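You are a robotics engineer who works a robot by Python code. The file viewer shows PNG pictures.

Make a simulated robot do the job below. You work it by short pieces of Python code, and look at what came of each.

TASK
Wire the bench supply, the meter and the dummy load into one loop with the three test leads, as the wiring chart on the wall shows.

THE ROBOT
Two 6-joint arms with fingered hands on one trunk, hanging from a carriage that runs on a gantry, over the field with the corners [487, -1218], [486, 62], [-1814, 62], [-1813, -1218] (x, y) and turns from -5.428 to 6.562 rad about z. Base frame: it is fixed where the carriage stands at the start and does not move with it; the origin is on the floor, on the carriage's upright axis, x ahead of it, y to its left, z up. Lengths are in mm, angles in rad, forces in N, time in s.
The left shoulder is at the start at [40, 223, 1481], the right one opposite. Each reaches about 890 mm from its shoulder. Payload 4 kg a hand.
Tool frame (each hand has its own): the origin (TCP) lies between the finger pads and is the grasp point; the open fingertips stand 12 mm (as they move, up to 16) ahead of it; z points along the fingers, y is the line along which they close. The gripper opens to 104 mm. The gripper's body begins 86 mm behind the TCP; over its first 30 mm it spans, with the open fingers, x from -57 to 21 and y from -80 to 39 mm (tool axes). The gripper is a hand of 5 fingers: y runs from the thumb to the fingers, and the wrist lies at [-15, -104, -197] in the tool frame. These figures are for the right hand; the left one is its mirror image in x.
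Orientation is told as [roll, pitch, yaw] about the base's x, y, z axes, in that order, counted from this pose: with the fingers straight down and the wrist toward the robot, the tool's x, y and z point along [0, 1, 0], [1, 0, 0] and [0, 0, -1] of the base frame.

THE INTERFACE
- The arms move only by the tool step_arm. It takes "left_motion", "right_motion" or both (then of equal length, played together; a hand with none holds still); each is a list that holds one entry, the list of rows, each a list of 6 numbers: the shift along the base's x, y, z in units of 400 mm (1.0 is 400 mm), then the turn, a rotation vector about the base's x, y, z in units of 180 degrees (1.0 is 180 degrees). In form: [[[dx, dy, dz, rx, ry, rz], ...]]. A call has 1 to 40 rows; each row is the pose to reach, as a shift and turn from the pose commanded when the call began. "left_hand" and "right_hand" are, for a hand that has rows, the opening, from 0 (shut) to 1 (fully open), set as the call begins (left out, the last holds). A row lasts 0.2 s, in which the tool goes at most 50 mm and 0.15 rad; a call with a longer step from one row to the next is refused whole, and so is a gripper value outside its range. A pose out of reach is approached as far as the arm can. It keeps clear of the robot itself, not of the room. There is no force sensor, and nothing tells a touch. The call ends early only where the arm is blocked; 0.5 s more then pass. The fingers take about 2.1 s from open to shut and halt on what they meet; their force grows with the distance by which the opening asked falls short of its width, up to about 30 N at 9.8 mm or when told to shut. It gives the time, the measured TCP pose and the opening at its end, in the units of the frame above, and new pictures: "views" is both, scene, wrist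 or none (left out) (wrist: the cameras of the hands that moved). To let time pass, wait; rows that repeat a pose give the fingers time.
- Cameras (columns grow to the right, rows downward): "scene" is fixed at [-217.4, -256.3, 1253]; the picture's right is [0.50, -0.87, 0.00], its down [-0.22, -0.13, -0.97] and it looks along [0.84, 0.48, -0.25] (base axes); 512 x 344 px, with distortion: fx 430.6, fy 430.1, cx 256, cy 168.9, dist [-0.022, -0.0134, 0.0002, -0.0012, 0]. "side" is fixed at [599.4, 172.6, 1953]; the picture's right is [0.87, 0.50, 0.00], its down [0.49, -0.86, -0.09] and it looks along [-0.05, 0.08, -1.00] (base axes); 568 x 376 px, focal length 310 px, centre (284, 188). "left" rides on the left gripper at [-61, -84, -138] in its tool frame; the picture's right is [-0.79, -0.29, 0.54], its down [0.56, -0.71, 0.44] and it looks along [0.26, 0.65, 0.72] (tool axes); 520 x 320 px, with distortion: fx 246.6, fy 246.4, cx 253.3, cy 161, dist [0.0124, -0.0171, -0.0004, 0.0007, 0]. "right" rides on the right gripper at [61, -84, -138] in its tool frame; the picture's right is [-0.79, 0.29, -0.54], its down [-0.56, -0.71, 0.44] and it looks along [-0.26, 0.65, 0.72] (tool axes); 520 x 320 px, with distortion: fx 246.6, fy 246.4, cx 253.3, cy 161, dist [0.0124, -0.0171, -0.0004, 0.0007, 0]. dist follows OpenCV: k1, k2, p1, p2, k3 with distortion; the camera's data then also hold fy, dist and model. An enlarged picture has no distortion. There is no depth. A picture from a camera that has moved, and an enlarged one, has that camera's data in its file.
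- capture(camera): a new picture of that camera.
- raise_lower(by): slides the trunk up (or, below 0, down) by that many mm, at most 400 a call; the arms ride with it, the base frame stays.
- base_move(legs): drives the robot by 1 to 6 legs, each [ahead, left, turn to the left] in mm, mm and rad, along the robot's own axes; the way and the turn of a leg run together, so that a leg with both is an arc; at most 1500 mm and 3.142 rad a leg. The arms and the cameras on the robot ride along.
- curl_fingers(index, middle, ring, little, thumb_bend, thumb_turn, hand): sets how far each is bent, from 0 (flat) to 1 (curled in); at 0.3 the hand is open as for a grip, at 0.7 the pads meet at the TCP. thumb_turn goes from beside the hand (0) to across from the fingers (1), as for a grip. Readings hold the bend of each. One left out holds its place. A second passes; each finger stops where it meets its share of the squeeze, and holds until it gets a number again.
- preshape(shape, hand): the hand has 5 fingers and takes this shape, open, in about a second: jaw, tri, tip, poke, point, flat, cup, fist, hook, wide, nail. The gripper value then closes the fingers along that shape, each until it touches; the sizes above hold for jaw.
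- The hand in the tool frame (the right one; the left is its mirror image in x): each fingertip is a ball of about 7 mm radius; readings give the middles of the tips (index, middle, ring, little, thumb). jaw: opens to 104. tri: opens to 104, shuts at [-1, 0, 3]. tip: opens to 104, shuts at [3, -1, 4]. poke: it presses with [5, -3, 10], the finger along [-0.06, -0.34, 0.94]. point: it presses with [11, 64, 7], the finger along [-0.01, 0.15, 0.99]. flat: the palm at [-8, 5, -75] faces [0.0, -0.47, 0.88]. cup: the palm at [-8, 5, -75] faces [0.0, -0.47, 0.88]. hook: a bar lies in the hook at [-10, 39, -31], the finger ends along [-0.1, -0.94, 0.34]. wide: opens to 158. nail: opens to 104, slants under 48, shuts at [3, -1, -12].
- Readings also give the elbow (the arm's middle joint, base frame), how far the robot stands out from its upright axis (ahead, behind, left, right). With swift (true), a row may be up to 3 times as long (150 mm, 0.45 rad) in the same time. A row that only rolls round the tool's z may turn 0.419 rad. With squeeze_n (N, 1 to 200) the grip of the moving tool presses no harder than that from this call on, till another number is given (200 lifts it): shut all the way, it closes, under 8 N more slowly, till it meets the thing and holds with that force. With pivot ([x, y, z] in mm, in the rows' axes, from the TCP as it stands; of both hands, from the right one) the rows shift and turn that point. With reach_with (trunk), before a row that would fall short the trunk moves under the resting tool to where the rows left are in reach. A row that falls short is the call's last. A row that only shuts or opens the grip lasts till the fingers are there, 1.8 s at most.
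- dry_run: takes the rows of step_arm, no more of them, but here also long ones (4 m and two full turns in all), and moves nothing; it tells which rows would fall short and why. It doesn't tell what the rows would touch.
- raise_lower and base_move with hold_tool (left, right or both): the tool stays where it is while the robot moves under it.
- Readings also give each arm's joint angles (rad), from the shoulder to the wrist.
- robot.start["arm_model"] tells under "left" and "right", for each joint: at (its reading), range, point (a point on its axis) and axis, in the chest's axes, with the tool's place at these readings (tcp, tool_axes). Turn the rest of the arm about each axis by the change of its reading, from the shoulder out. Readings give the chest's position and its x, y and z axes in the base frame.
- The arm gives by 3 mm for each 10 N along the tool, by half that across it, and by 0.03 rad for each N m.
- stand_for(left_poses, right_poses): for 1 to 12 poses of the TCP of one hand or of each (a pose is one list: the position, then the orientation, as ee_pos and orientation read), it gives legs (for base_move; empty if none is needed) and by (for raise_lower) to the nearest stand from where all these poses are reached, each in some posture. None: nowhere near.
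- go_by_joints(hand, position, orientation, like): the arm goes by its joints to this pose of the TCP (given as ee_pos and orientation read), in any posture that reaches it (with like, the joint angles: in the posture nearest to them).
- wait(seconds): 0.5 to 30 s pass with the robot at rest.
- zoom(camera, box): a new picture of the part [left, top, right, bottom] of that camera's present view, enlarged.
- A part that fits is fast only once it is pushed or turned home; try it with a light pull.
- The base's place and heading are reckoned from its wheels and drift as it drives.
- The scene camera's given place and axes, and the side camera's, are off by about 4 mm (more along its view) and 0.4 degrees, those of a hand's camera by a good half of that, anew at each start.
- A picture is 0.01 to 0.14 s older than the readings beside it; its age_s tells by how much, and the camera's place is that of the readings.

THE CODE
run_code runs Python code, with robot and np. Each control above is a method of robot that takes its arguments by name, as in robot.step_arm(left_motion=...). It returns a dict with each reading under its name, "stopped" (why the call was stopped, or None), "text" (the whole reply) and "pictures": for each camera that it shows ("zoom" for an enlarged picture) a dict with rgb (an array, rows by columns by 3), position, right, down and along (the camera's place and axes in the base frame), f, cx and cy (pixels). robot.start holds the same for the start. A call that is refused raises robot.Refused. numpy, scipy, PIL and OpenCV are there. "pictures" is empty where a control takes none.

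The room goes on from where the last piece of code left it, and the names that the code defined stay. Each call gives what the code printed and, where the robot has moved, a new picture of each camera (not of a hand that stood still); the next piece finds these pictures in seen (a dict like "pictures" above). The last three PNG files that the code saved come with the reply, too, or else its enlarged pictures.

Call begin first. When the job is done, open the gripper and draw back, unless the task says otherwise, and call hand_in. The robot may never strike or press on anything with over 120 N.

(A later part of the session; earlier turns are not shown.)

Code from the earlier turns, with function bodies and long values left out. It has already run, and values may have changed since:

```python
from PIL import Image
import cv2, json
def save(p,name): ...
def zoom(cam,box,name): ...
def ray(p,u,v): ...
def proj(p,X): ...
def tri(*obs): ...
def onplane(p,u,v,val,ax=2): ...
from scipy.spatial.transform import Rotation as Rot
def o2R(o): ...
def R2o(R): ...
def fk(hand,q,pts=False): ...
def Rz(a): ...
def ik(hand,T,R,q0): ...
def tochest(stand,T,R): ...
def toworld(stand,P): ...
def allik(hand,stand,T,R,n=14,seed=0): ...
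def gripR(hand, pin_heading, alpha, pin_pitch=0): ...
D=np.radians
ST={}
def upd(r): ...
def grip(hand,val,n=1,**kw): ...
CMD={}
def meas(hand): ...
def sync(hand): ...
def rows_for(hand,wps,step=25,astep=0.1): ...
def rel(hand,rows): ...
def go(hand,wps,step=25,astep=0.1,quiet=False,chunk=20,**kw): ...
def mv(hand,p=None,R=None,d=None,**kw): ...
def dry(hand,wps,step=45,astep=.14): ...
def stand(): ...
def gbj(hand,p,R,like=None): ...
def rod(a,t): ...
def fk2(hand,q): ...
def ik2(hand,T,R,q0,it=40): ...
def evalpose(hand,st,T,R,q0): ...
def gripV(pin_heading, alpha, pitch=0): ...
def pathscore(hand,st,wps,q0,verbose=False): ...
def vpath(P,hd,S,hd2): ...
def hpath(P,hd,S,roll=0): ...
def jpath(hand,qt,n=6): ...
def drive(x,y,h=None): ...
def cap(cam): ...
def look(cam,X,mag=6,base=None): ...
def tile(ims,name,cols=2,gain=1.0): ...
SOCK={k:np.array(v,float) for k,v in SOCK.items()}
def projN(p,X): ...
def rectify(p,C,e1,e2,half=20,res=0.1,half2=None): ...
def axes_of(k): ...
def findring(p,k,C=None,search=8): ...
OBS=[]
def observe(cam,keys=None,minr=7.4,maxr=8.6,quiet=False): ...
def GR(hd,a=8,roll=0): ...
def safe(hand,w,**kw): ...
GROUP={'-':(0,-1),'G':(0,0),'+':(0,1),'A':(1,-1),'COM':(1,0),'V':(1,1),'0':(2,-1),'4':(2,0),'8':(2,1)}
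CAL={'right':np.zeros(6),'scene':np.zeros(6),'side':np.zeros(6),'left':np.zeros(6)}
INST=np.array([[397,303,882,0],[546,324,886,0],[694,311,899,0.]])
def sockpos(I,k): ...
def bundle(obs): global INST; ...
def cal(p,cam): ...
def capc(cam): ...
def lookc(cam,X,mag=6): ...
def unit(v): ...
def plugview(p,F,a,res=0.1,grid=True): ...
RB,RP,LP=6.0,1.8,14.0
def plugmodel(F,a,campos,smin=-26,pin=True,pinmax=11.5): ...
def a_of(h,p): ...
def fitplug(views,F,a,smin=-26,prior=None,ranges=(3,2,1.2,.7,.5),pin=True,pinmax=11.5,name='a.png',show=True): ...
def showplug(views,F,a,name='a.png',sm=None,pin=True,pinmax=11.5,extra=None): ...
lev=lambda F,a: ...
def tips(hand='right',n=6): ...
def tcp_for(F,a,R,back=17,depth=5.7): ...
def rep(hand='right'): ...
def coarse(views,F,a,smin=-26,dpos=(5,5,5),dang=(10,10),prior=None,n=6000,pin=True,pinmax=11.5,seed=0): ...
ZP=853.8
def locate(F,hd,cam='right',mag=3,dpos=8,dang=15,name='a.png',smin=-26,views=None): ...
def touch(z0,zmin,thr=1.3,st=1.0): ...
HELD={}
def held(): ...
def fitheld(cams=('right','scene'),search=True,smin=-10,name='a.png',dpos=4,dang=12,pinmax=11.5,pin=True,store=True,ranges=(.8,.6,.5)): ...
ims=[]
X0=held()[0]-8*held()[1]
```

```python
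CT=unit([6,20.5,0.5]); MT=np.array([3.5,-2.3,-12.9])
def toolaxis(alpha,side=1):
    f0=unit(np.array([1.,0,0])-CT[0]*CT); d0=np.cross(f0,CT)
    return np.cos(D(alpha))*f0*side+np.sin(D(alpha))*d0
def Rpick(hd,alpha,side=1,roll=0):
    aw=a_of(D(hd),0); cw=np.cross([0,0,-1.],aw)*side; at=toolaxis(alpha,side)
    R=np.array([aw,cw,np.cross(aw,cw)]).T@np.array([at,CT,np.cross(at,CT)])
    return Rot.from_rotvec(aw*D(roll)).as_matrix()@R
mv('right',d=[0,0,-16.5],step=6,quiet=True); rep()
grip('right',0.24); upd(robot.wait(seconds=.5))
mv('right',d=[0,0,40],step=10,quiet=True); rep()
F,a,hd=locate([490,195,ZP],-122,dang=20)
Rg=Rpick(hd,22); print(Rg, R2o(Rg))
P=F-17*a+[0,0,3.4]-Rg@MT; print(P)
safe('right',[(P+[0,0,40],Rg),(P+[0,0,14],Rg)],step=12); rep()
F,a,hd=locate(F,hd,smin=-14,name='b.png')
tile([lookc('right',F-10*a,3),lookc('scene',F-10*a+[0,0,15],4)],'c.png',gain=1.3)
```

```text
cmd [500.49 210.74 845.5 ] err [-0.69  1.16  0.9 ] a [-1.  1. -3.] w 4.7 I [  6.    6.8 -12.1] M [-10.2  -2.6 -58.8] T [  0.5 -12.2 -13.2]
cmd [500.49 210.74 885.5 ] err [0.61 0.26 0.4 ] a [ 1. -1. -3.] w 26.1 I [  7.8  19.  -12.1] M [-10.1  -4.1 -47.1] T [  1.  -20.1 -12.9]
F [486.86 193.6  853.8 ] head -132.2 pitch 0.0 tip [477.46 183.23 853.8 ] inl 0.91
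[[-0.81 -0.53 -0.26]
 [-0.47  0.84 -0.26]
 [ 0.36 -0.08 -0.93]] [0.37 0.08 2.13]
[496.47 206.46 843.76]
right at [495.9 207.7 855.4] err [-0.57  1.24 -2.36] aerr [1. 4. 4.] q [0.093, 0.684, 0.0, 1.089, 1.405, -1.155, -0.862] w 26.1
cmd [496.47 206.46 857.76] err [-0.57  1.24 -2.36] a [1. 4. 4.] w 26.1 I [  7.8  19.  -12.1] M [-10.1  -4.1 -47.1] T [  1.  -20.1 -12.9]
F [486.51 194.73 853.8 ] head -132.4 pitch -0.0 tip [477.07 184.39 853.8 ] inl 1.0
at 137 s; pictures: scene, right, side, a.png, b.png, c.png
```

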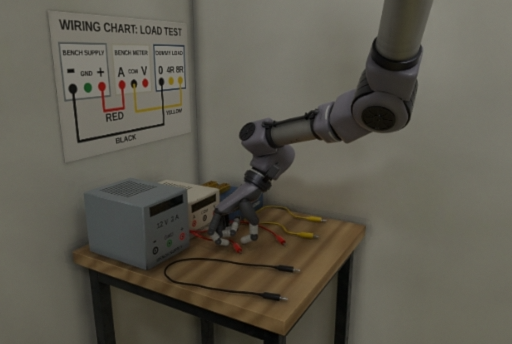

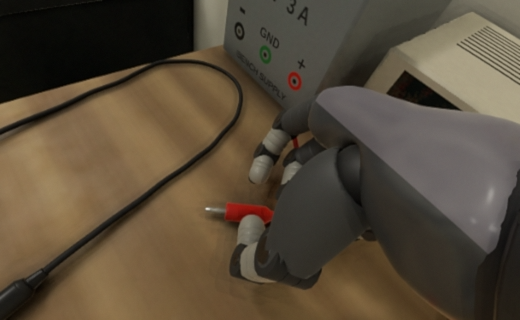

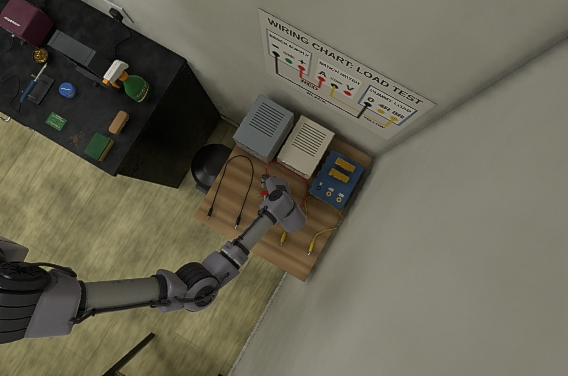

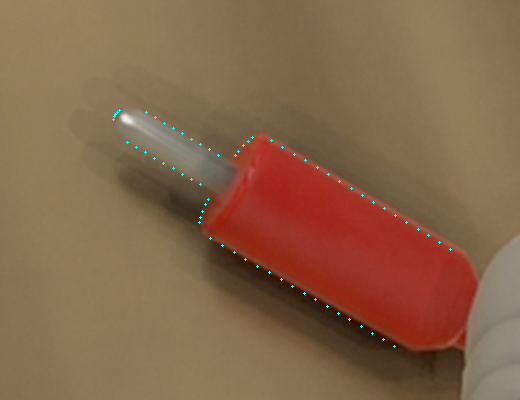

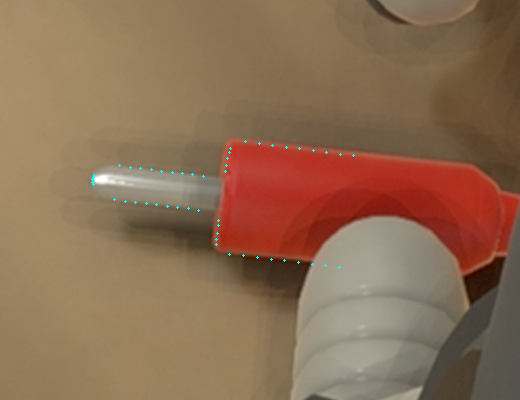

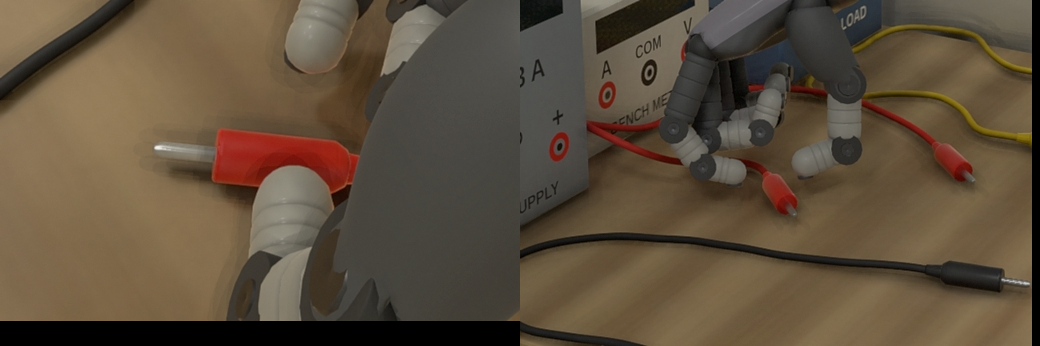

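```python
P=F-17*a+[0,0,3.4]-Rg@MT
mv('right',P+[0,0,6],quiet=True)
touch(P[2]+4,P[2]-5,thr=1.5)
grip('right',0.0,n=1,squeeze_n=5); upd(robot.wait(seconds=1.5)); rep()
i1=[lookc('right',F-10*a,3),lookc('scene',F-10*a+[0,0,10],5)]
grip('right',0.0,n=1,squeeze_n=12); upd(robot.wait(seconds=2)); rep()
mv('right',d=[0,0,25],step=6,quiet=True); upd(robot.wait(seconds=3)); rep()
HELD['a']=toolaxis(22); HELD['F']=MT+17*HELD['a']; print(HELD['F'],HELD['a'])
fitheld(name='b.png',dpos=5,dang=15)
tile(i1,'a.png',gain=1.3)
```

```text
cmd [496.16 207.55 847.76] err [-1.16  1.75 -0.46] a [2. 2. 3.] w 26.1 I [  7.8  19.  -12.1] M [-10.1  -4.1 -47.1] T [  1.  -20.1 -12.9]
cmd [496.16 207.55 846.76] err [-0.06 -0.85 -1.16] a [2. 2. 3.] w 26.1 I [  7.8  19.  -12.1] M [-10.1  -4.1 -47.1] T [  1.  -20.1 -12.9]
cmd [496.16 207.55 845.76] err [-0.16 -0.75 -0.16] a [2. 2. 3.] w 26.1 I [  7.8  19.  -12.1] M [-10.1  -4.1 -47.1] T [  1.  -20.1 -12.9]
cmd [496.16 207.55 844.76] err [-1.46  0.45  0.44] a [3. 3. 3.] w 26.1 I [  8.2  17.8 -12.7] M [-10.1  -4.1 -47.1] T [  1.  -20.1 -12.9]
cmd [496.16 207.55 843.76] err [-1.26  0.85  1.54] a [4. 4. 3.] w 25.1 I [  8.1  18.6 -12.2] M [-10.1  -4.1 -47.1] T [  1.  -20.1 -12.9]
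cmd [496.16 207.55 843.76] err [-0.76 -0.05  0.64] a [5. 2. 3.] w 8.4 I [  7.4   8.7 -13.5] M [-10.   -2.7 -56.8] T [  1.3 -14.  -13.3]
cmd [496.16 207.55 843.76] err [0.44 0.85 0.94] a [1. 1. 3.] w 7.7 I [  7.2   6.5 -13.3] M [-10.1  -3.7 -58.5] T [  1.4 -12.8 -13.8]
cmd [496.16 207.55 868.76] err [-0.86  2.35 -1.46] a [1. 1. 3.] w 6.2 I [  7.5   8.4 -11. ] M [-10.1  -2.2 -57.5] T [  0.6 -12.9 -13.3]
[18.63 -6.88 -6.64] [ 0.89 -0.27  0.37]
F [486.23 195.98 877.69] head -132.4 pitch -0.1 tip [476.79 185.64 877.67] inl 0.79
in tool F [17.62 -7.74 -3.69] a [ 0.89 -0.26  0.37] pinch [  4.05  -2.25 -12.15] behind F 16.7 off axis [ 1.28  1.11 -2.31]
at 149 s; pictures: scene, right, side, b.png, a.png
```

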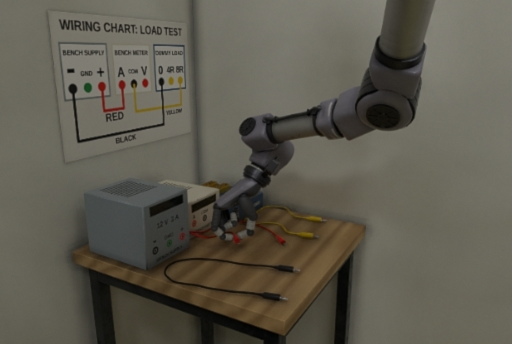

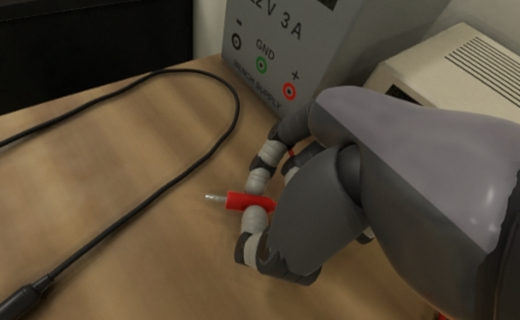

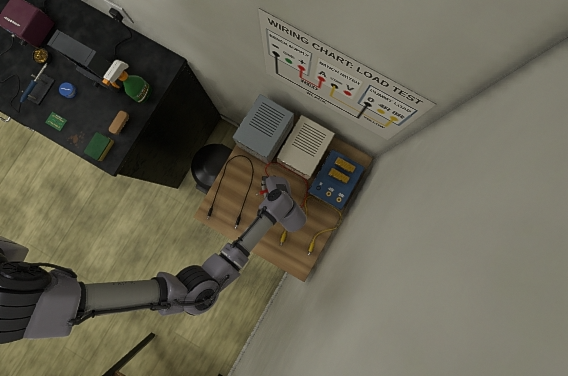

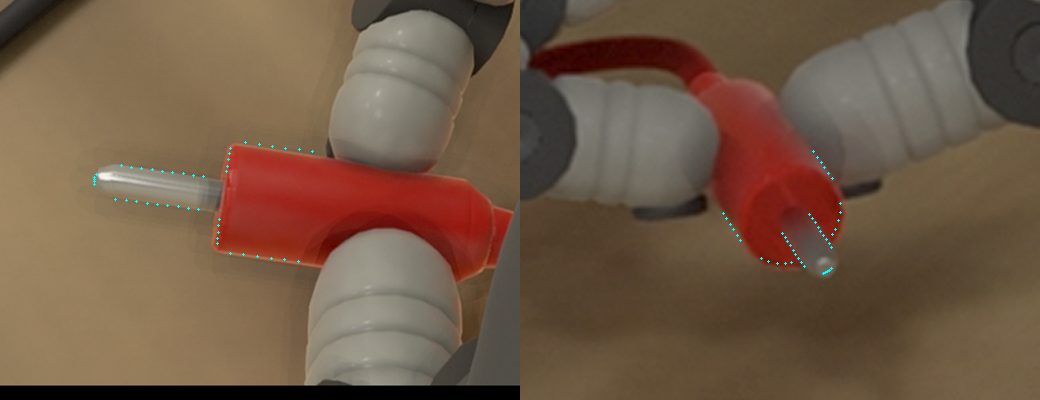

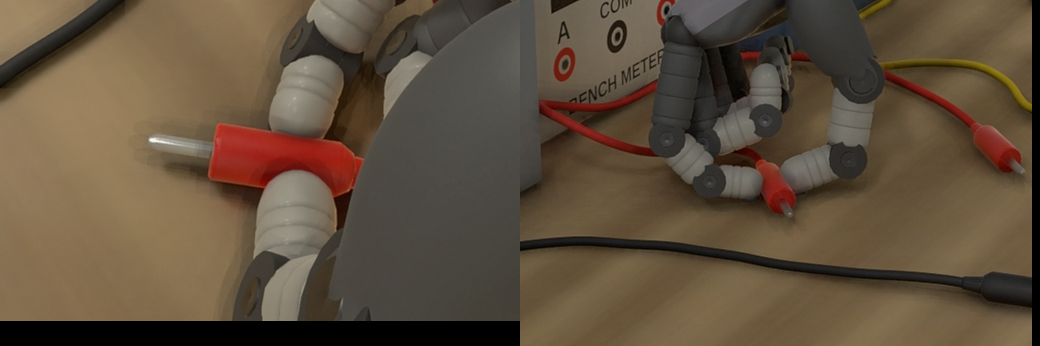

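```python
def Rhold(aw,roll=0,side=1,cw=None):
    aw=unit(aw); at=unit(HELD['a']); ct=unit(CT-(CT@at)*at)
    if cw is None: cw=unit(np.cross([0,0,-1.],aw))*side
    cw=unit(cw-(cw@aw)*aw)
    R=np.array([aw,cw,np.cross(aw,cw)]).T@np.array([at,ct,np.cross(at,ct)])
    return Rot.from_rotvec(aw*D(roll)).as_matrix()@R
def posefor(F,aw,roll=0,**kw):
    R=Rhold(aw,roll,**kw); return (np.array(F,float)-R@HELD['F'],R)
def pinchpose(M,hd,roll=0,pitch=0,**kw):
    aw=a_of(D(hd),D(pitch)); return posefor(np.array(M,float)+17*aw,aw,roll,**kw)
w=[pinchpose([498,208,905],-132),pinchpose([500,205,910],-170),pinchpose([502,205,910],-205,10)]
safe('right',w,step=15,astep=.08); rep()
i1=[lookc('scene',[520,230,880],2.5),lookc('side',[520,230,880],3)]
w=[pinchpose([504,215,905],-240,20),pinchpose([504,245,895],-270,30)]
safe('right',w,step=15,astep=.08); upd(robot.wait(seconds=1)); rep()
tile(i1+[lookc('scene',[520,230,880],2.5),lookc('side',[520,230,880],3)],'b.png',gain=1.3)
fitheld(dpos=5,dang=20)
```

```text
right at [500.3 207.4 898.5] err [-1.48  1.39 -0.77] aerr [ 0.  0. -2.] q [-0.307, 0.651, 0.0, 1.681, 0.44, -0.897, 1.127] w 6.1
cmd [501.78 206.01 899.27] err [-1.48  1.39 -0.77] a [ 0.  0. -2.] w 6.1 I [  6.8   7.1 -12.1] M [-10.1  -2.2 -57.5] T [  0.6 -12.9 -13.3]
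right at [501.  246.2 883.7] err [-0.1   0.58 -0.94] aerr [-2. -4. -4.] q [-0.024, 0.497, 0.0, 1.487, 0.363, -1.351, 2.115] w 5.0
cmd [501.1  245.62 884.64] err [-0.2   0.18 -1.04] a [-2. -5. -2.] w 5.0 I [  6.8   7.1 -12.1] M [-10.1  -2.2 -57.5] T [  0.6 -12.9 -13.3]
F [504.14 263.53 888.55] head 89.0 pitch -21.9 tip [504.36 276.53 883.34] inl 0.88
in tool F [18.02 -4.87  1.05] a [ 0.77 -0.03  0.64] pinch [  3.7  -2.9 -12.7] behind F 19.9 off axis [ 0.93  1.35 -1.05]
at 158 s; pictures: scene, right, side, b.png, a.png
```

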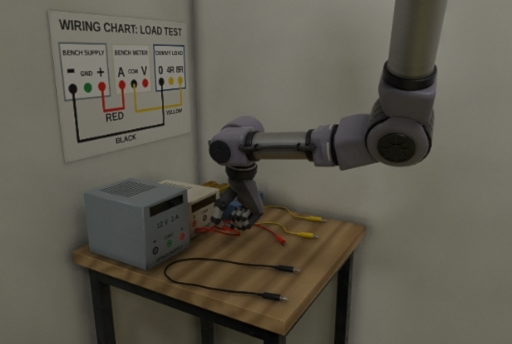

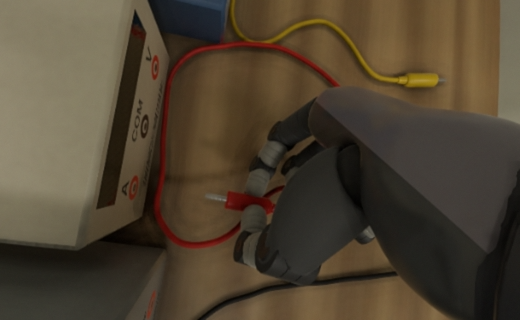

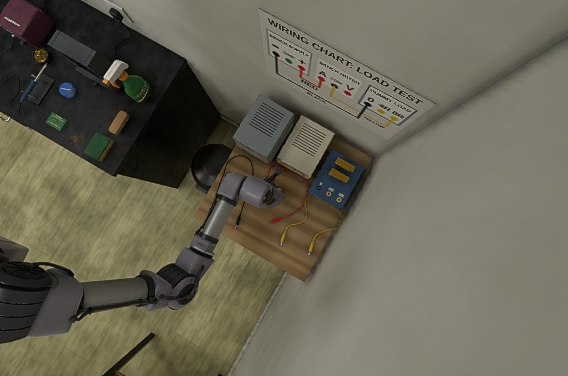

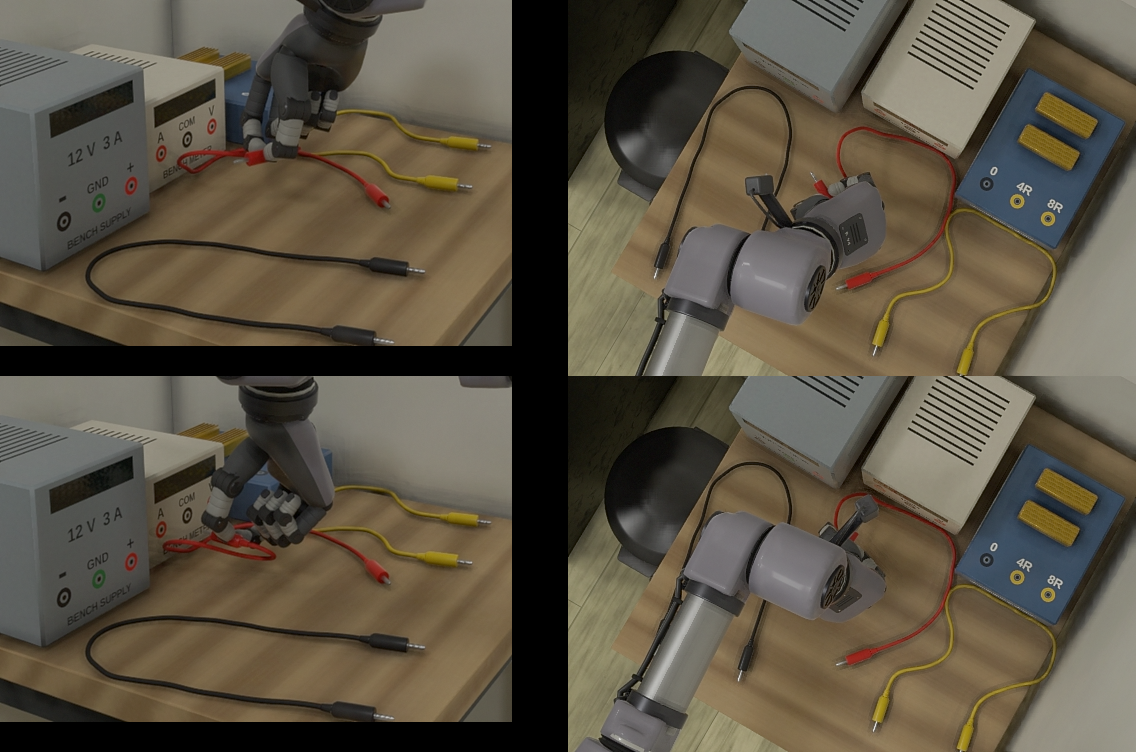

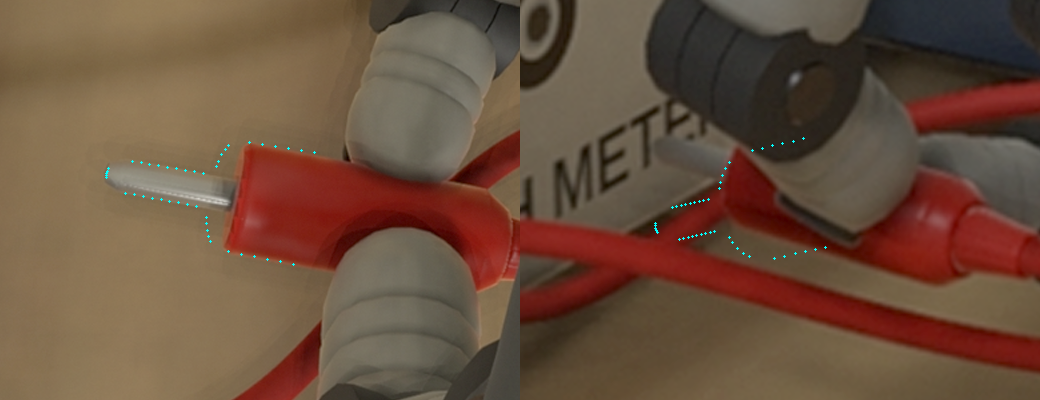

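```python
HELD['F']=np.array([17.62,-7.74,-3.69]); HELD['a']=unit([.89,-.26,.37])
F,a=held(); showplug(HELD['v'],F,a,'a.png',[-26,-26])
fitheld(search=True,dpos=2,dang=5,smin=[-10,-3],name='b.png')
```

```text
F [504.35 262.39 895.72] head 85.5 pitch 2.5 tip [505.45 276.33 896.32] inl 0.72
in tool F [18.34 -8.32 -5.33] a [ 0.93 -0.23  0.3 ] pinch [  3.7  -2.9 -12.7] behind F 17.0 off axis [ 1.13  1.58 -2.33]
at 158 s; pictures: a.png, b.png
```

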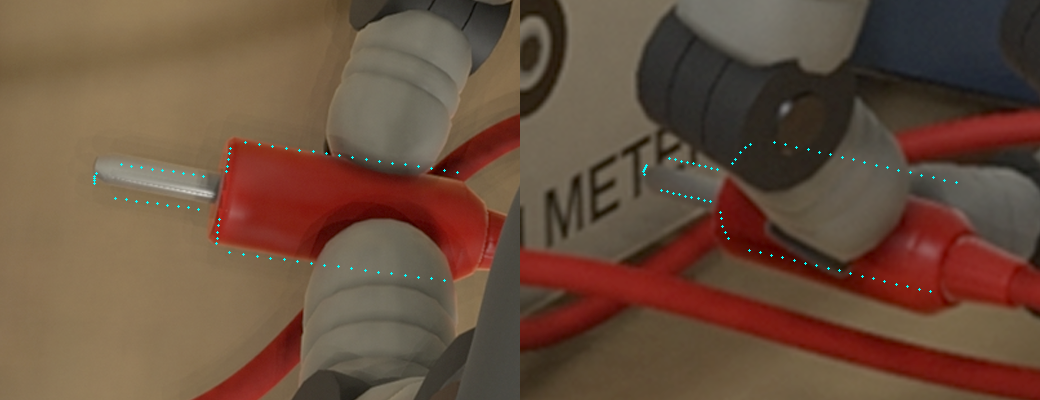

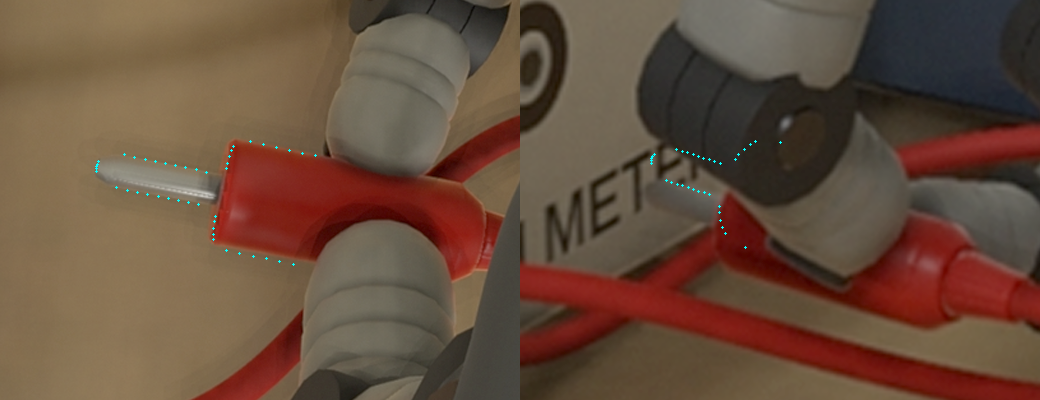

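```python
CR=[]
def crops(views,X,scale=12,name='a.png',W=760,Hh=520,marks=None,gain=1.5,lines=None):
    CR.clear(); ims=[]
    for z in views:
        c=projN(z,X); k=scale/(z['f']/((X-z['position'])@z['along']))
        M=np.array([[k,0,W/2-k*c[0]],[0,k,Hh/2-k*c[1]]]); im=cv2.warpAffine(z['rgb'],M,(W,Hh),flags=cv2.INTER_CUBIC)
        q=dict(z); q['f']=z['f']*k; q['cx']=z['cx']*k+M[0,2]; q['cy']=z['cy']*k+M[1,2]; q['rgb']=im.copy(); CR.append(q)
        im=np.clip(255*(im/255.)**(1/gain),0,255).astype(np.uint8)
        if marks is not None:
            for u in projN(q,np.array(marks)): cv2.circle(im,(int(round(u[0]*4)),int(round(u[1]*4))),5,(0,255,255),-1,cv2.LINE_AA,2)
        if lines is not None:
            for u in projN(q,np.array(lines)): cv2.circle(im,(int(round(u[0]*4)),int(round(u[1]*4))),4,(0,255,0),-1,cv2.LINE_AA,2)
        for u in range(0,W,50): cv2.line(im,(u,0),(u,8),(255,255,0),1); cv2.putText(im,str(u),(u+2,18),0,.35,(255,255,0),1)
        for u in range(50,Hh,50): cv2.line(im,(0,u),(8,u),(255,255,0),1); cv2.putText(im,str(u),(10,u+4),0,.35,(255,255,0),1)
        ims.append(im)
    tile(ims,name,cols=1)
F,a=held()
v=[lookc('right',F-12*a,4),lookc('scene',F-12*a,6)]
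crops(v,F-12*a,scale=11,Hh=400)
```

```text
at 158 s; pictures: a.png
```

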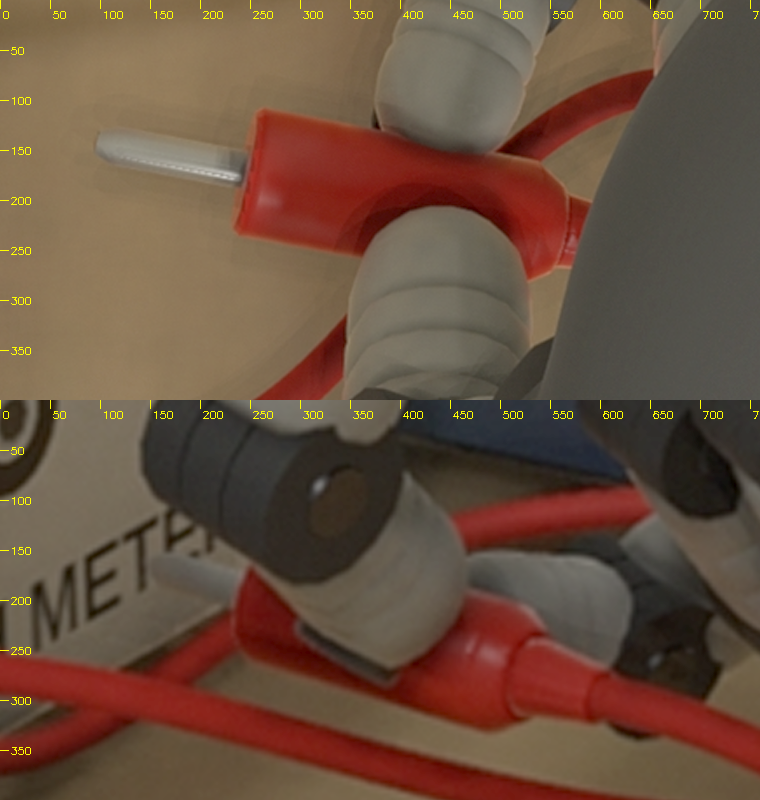

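```python
def setheld(tipobs,rearobs,srear=-30):
    T,r1=tri(*[(CR[i],*uv) for i,uv in enumerate(tipobs)]); B,r2=tri(*[(CR[i],*uv) for i,uv in enumerate(rearobs)])
    a=unit(T-B); F=T-LP*a; p,R=meas('right'); HELD['F']=R.T@(F-p); HELD['a']=R.T@a
    print('tip',T,r1,'rear',B,r2,'len',round(np.linalg.norm(T-B),1),'head',round(np.degrees(np.arctan2(a[1],a[0])),1),'pitch',round(np.degrees(np.arcsin(a[2])),1),HELD['F'],HELD['a'])
    return F,a
F,a=setheld([(96,144),(152,168)],[(565,224),(535,277)])
def normal(k):
    g=GROUP[k][0]
    return np.array([0,0,-1.]) if g==2 else a_of(np.pi/2+INST[g,3],0)
def ringpts(k,C=None,rs=(8,2.3)):
    e1,e2=axes_of(k); n=normal(k); e1=unit(e1-(e1@n)*n); C=SOCK[k] if C is None else C
    return [C+r*(np.cos(t)*e1+np.sin(t)*e2) for r in rs for t in np.linspace(0,2*np.pi,16 if r>4 else 8,endpoint=False)]
def viewsock(k,cams=('right','scene'),scale=13,back=10,name='a.png',Hh=400,model=True):
    X=SOCK[k]-back*normal(k); v=[lookc(c,X,4.5 if c=='right' else 6) for c in cams]; F,a=held()
    crops(v,X,scale=scale,Hh=Hh,name=name,marks=[F+LP*a,F,F-30*a] if model else None,lines=ringpts(k)); return v
K='A'; n=normal(K); ROLL=30
pp,RR=posefor(SOCK[K]-(LP+10)*n,n,ROLL)
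safe('right',[(pp+[0,-15,5],RR),(pp,RR)],step=8); upd(robot.wait(seconds=1)); rep()
viewsock(K,back=20,scale=10)
```

```text
tip [504.8 276.6 892.5] [0.2, 0.2] rear [502.8 232.6 891.7] [0.5, 0.5] len 44.1 head 87.4 pitch 1.0 [17.86 -6.63 -2.32] [ 0.91 -0.24  0.33]
right at [500.  281.4 876.8] err [-1.51  0.16 -0.11] aerr [ 1. -2.  0.] q [0.129, 0.45, 0.0, 1.302, 0.33, -1.337, 1.988] w 5.0
cmd [501.51 281.24 876.91] err [-1.71 -0.44 -0.91] a [ 0. -1. -2.] w 5.0 I [  6.8   7.1 -12.1] M [-10.1  -2.2 -57.5] T [  0.6 -12.9 -13.3]
at 160 s; pictures: scene, right, side, a.png
```

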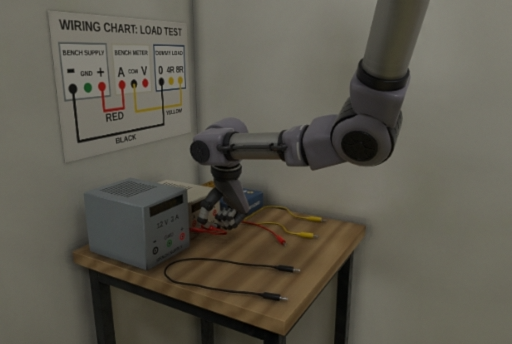

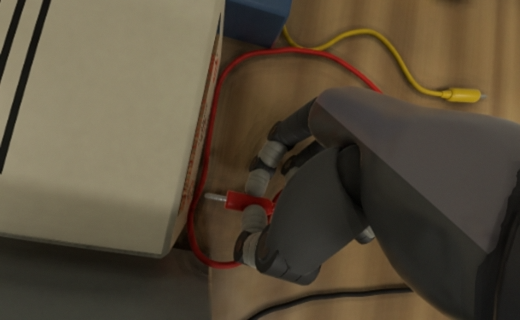

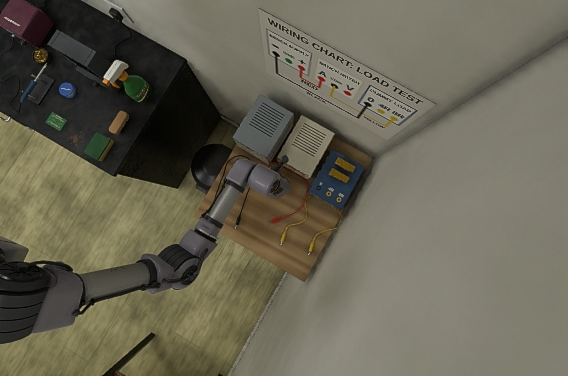

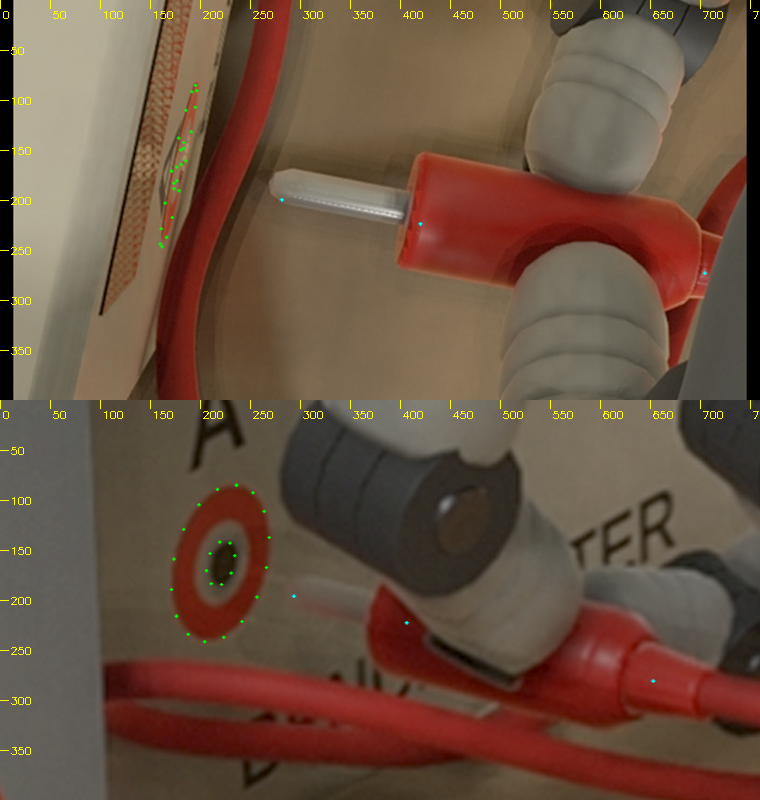

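```python
Ms=[(o['tool'][1].T@(o['pos']-o['tool'][0]),o['tool'][1].T@o['Rc']) for o in OBS if o['cam']=='right']
print(np.array([m[0] for m in Ms])[::6])
MP=np.median([m[0] for m in Ms],0); MR=Rot.from_matrix([m[1] for m in Ms]).mean().as_matrix(); print(MP,MR)
def toolof(z):
    c=CAL['right']; Rc=np.array([z['right'],z['down'],z['along']]).T@Rot.from_rotvec(c[3:]).as_matrix().T; pos=z['position']-Rc@c[:3]
    U,_,Vt=np.linalg.svd(Rc@MR.T); R=U@Vt; return pos-R@MP,R
print(toolof(CR[0])[0],meas('right')[0],Rot.from_matrix(toolof(CR[0])[1]@meas('right')[1].T).as_rotvec()*1000)
def anchor(i,k,uv):
    q=CR[i]; e=np.array(uv)-projN(q,SOCK[k]); q['cx']+=e[0]; q['cy']+=e[1]; print('anchor',i,e)
def setheld(tipobs,rearobs=None):
    T,r1=tri2([(CR[i],*uv) for i,uv in enumerate(tipobs)]); p,R=toolof(CR[0])
    if rearobs is not None:
        B,r2=tri2([(CR[i],*uv) for i,uv in enumerate(rearobs)]); a=unit(T-B); print('rear',B,r2,'len',round(np.linalg.norm(T-B),1))
    else: a=R@HELD['a']
    F=T-LP*a; HELD['F']=R.T@(F-p); HELD['a']=R.T@a; HELD['tip']=T; HELD['aw']=a
    print('tip',T,r1,'head',round(np.degrees(np.arctan2(a[1],a[0])),1),'pitch',round(np.degrees(np.arcsin(a[2])),1),HELD['F'],HELD['a'])
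    d=T-SOCK[K]; n=normal(K); print('gap',round(-d@n,2),'lateral',d-(d@n)*n)
    return F,a
def tri2(obs):
    A=np.zeros((3,3)); b=np.zeros(3); rs=[]
    for p,u,v in obs:
        o,d=ray(p,u,v); M=np.eye(3)-np.outer(d,d); w=4 if p['cam'] in('right','left') else 1; A+=w*M; b+=w*M@o; rs.append((o,M))
    X=np.linalg.solve(A,b); return X,[round(float(np.linalg.norm(M@(X-o))),2) for o,M in rs]
def stretch(im,box,f=4):
    x0,y0,x1,y1=box; c=im[y0:y1,x0:x1].astype(float); lo,hi=np.percentile(c,[1,99]); c=np.clip((c-lo)/(hi-lo),0,1)*255
    c=cv2.resize(c.astype(np.uint8),None,fx=f,fy=f,interpolation=cv2.INTER_CUBIC)
    for u in range((x0//20+1)*20,x1,20): cv2.line(c,((u-x0)*f,0),((u-x0)*f,8),(255,255,0),1); cv2.putText(c,str(u),((u-x0)*f+2,18),0,.35,(255,255,0),1)
    for u in range((y0//20+1)*20,y1,20): cv2.line(c,(0,(u-y0)*f),(8,(u-y0)*f),(255,255,0),1); cv2.putText(c,str(u),(10,(u-y0)*f+4),0,.35,(255,255,0),1)
    return c
tile([stretch(CR[0]['rgb'],(140,70,420,260),2),stretch(CR[1]['rgb'],(140,70,420,260),2)],'a.png')
```

```text
[[  60.71  -82.62 -135.92]
 [  60.71  -82.62 -135.92]
 [  61.3   -84.34 -137.55]
 [  62.18  -84.1  -137.06]
 [  60.6   -85.38 -136.83]
 [  62.98  -83.84 -137.53]
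 [  62.98  -83.84 -137.53]
 [  61.41  -83.3  -137.39]
 [  62.16  -84.02 -139.03]
 [  62.73  -82.88 -138.36]
 [  59.98  -84.72 -137.8 ]
 [  59.88  -84.03 -137.55]
 [  61.    -83.51 -138.54]]
[  61.3   -84.02 -137.53] [[-0.79 -0.56 -0.26]
 [ 0.29 -0.71  0.65]
 [-0.54  0.44  0.72]]
[500.02 281.59 874.95] [499.8 280.8 876. ] [ 0.69 -1.52  0.44]
at 160 s; pictures: a.png
```

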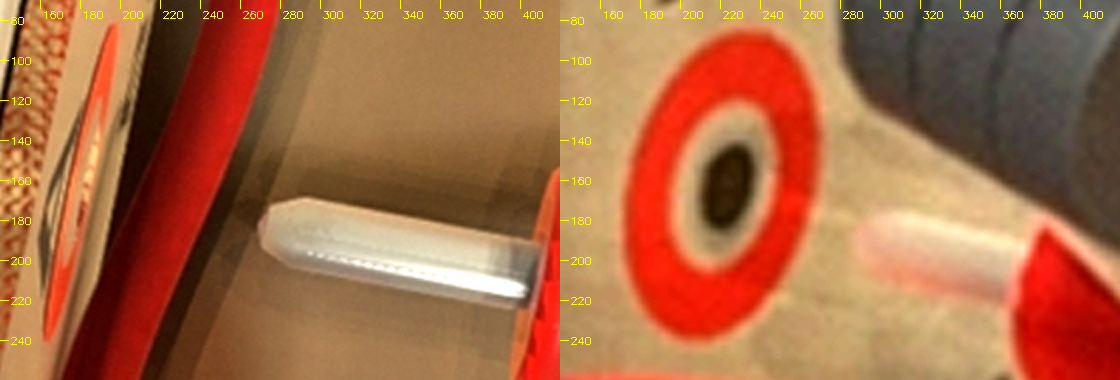

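```python
anchor(0,K,(179.5,161.5)); anchor(1,K,(220.5,162.5))
F,a=setheld([(269,183),(286,190)],[(692,265),(643,278)])
def correct(gap,fixang=True,step=4,gain=1.0):
    # move so that the measured tip comes to 'gap' before the socket, on its axis
    n=normal(K); T=HELD['tip']; p,R=CMD['right']; pt,Rt=toolof(CR[0]); Q=np.eye(3)
    if fixang:
        ax=np.cross(HELD['aw'],n); Q=Rot.from_rotvec(unit(ax)*np.arcsin(np.linalg.norm(ax))).as_matrix()
    Tn=SOCK[K]-gap*n; lever=pt-T
    pn=p+(Tn-T)+(Q@lever-lever)
    print('shift',Tn-T,'turn',np.degrees(Rot.from_matrix(Q).as_rotvec()))
    go('right',[(pn,Q@R)],step=step,astep=.03,quiet=True); upd(robot.wait(seconds=.7)); rep()
def near(k=None,cams=('right','scene'),scale=20,back=7,name='a.png',Hh=400):
    k=k or K; X=SOCK[k]-back*normal(k); v=[lookc(c,X,6) for c in cams]
    crops(v,X,scale=scale,Hh=Hh,name=name); ims=[]
    for q in CR:
        c=q['rgb'].astype(float); lo,hi=np.percentile(c[50:-50,150:-150],[.5,99.5]); im=(np.clip((c-lo)/(hi-lo),0,1)**.85*255).astype(np.uint8)
        for u in projN(q,np.array(ringpts(k))): cv2.circle(im,(int(round(u[0]*4)),int(round(u[1]*4))),4,(0,255,0),-1,cv2.LINE_AA,2)
        for u in range(0,760,50): cv2.line(im,(u,0),(u,8),(255,255,0),1); cv2.putText(im,str(u),(u+2,18),0,.35,(255,255,0),1)
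        for u in range(50,Hh,50): cv2.line(im,(0,u),(8,u),(255,255,0),1); cv2.putText(im,str(u),(10,u+4),0,.35,(255,255,0),1)
        ims.append(im); print('model centre',projN(q,SOCK[k]))
    tile(ims,name,cols=1)
correct(2.5)
near()
```

```text
anchor 0 [ 1.08 -3.6 ]
anchor 1 [ 0.37 -0.33]
rear [502.51 269.35 884.13] [0.02, 0.08] len 44.1
tip [503.26 313.49 884.24] [0.03, 0.1] head 89.0 pitch 0.1 [18.93 -6.89 -3.04] [ 0.92 -0.23  0.32]
gap 8.86 lateral [-0.67 -0.   -0.99]
shift [0.64 6.36 0.99] turn [-0.14 -0.    1.16]
cmd [502.8  287.52 877.98] err [-1.4  -0.02  0.62] a [ 3. -4. -5.] w 4.9 I [  6.    7.5 -11.9] M [-10.1  -2.2 -57.5] T [ -0.1 -12.7 -12.9]
model centre [240.11 173.44]
model centre [268.09 173.98]
at 161 s; pictures: scene, right, side, a.png
```

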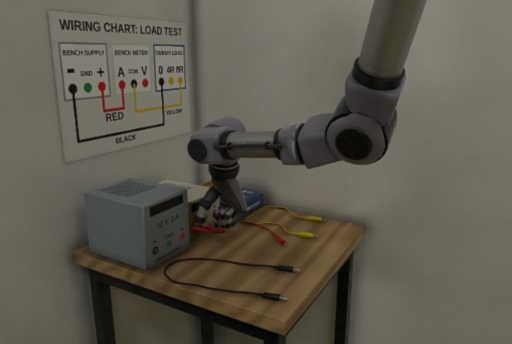

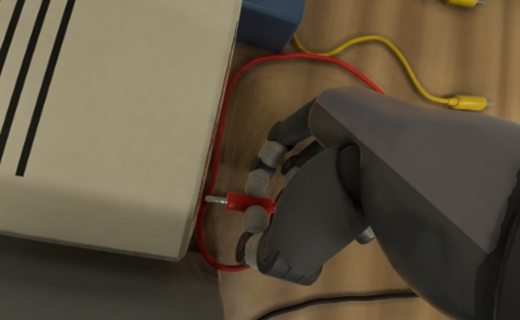

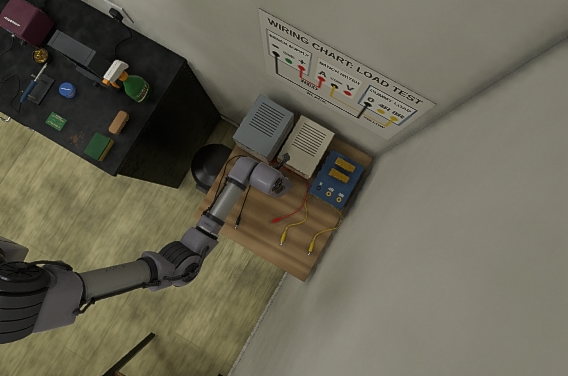

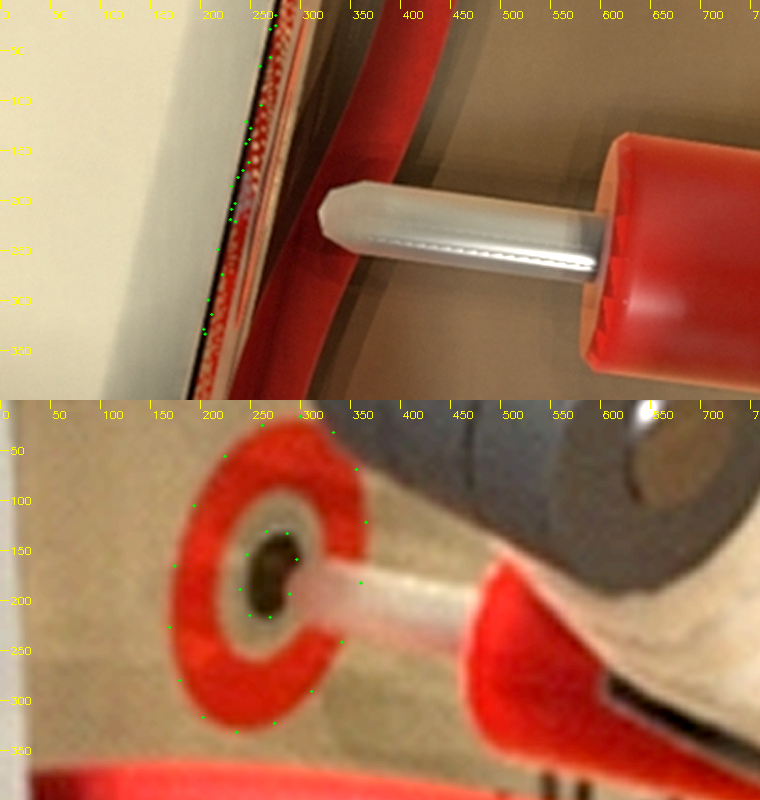

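```python
n=normal(K)
mv('right',d=[0.8,0,0],quiet=True); mv('right',d=n*2,quiet=True,step=1); rep()
near(name='b.png')
mv('right',d=n*4,quiet=True,step=1); upd(robot.wait(seconds=.5)); rep()
near(name='a.png')
```

```text
cmd [503.59 289.52 877.98] err [-0.39 -1.32  0.02] a [ 3. -4. -5.] w 4.9 I [  6.    7.5 -11.9] M [-10.1  -2.2 -57.5] T [ -0.1 -12.7 -12.9]
model centre [240.43 173.55]
model centre [268.09 173.98]
cmd [503.58 293.52 877.98] err [-1.18  0.08  0.42] a [ 3. -4. -5.] w 4.9 I [  6.    7.5 -11.9] M [-10.1  -2.2 -57.5] T [  0.8 -13.2 -13.4]
model centre [240.86 173.48]
model centre [268.09 173.98]
at 164 s; pictures: scene, right, side, b.png, a.png
```

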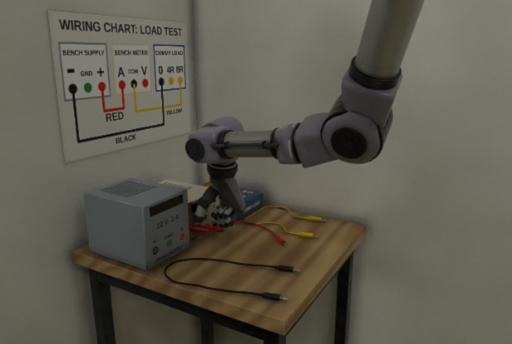

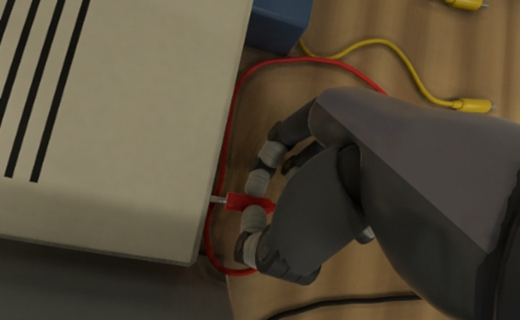

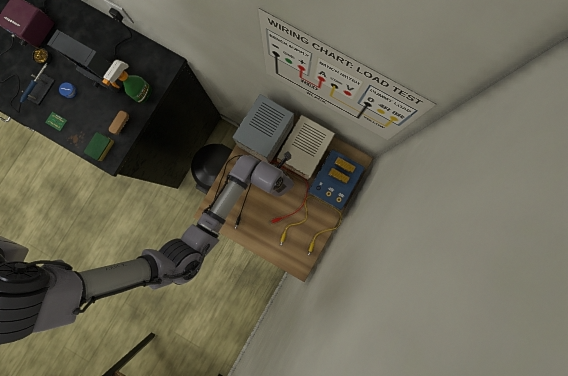

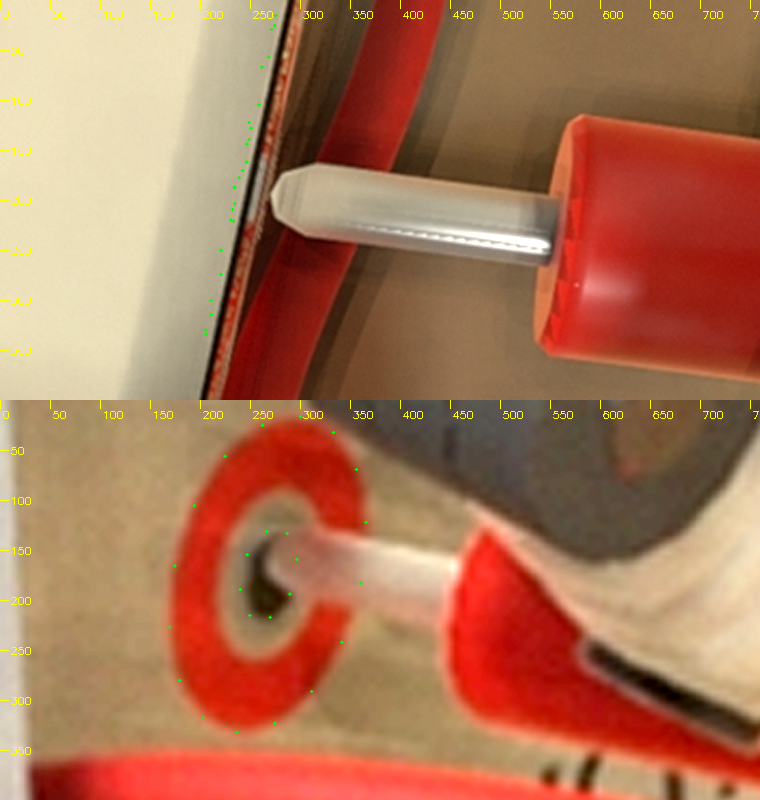

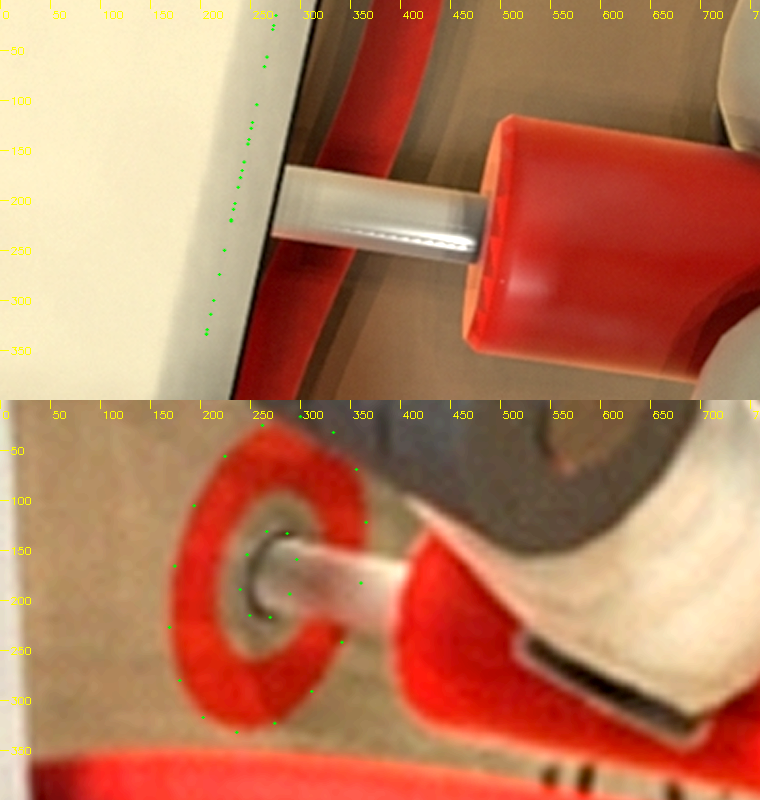

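```python
def snap(k=None,cams=('right','scene'),scale=9,back=14,W=520,Hh=300):
    k=k or K; X=SOCK[k]-back*normal(k); v=[lookc(c,X,4.5 if c=='right' else 6) for c in cams]
    crops(v,X,scale=scale,Hh=Hh,W=W,name='t.png',lines=ringpts(k)); return np.array(Image.open('t.png'))
S_=[]
mv('right',d=[0,0,-.4],quiet=True)
for dd in [4,4,3]:
    mv('right',d=n*dd,quiet=True,step=1); upd(robot.wait(seconds=.5)); rep(); S_.append(snap())
tile(S_,'a.png',cols=3)
```

```text
cmd [503.56 297.52 877.58] err [ 0.34 -2.32 -0.58] a [ 3. -4. -4.] w 4.9 I [  6.    7.5 -11.9] M [ -9.4  -3.  -59.5] T [ -1.  -12.5 -12.6]
cmd [503.55 301.52 877.58] err [-0.25 -1.92 -0.78] a [-1. -4. -1.] w 4.9 I [  6.1   6.5 -12. ] M [ -9.4  -3.  -59.5] T [  0.1 -11.6 -12.7]
cmd [503.54 304.52 877.58] err [ 0.06 -5.62 -1.48] a [-1. -4. -1.] w 4.4 I [  6.    5.5 -13.2] M [ -9.4  -3.  -59.5] T [ -0.3 -12.6 -12.4]
at 169 s; pictures: scene, right, side, t.png, a.png
```

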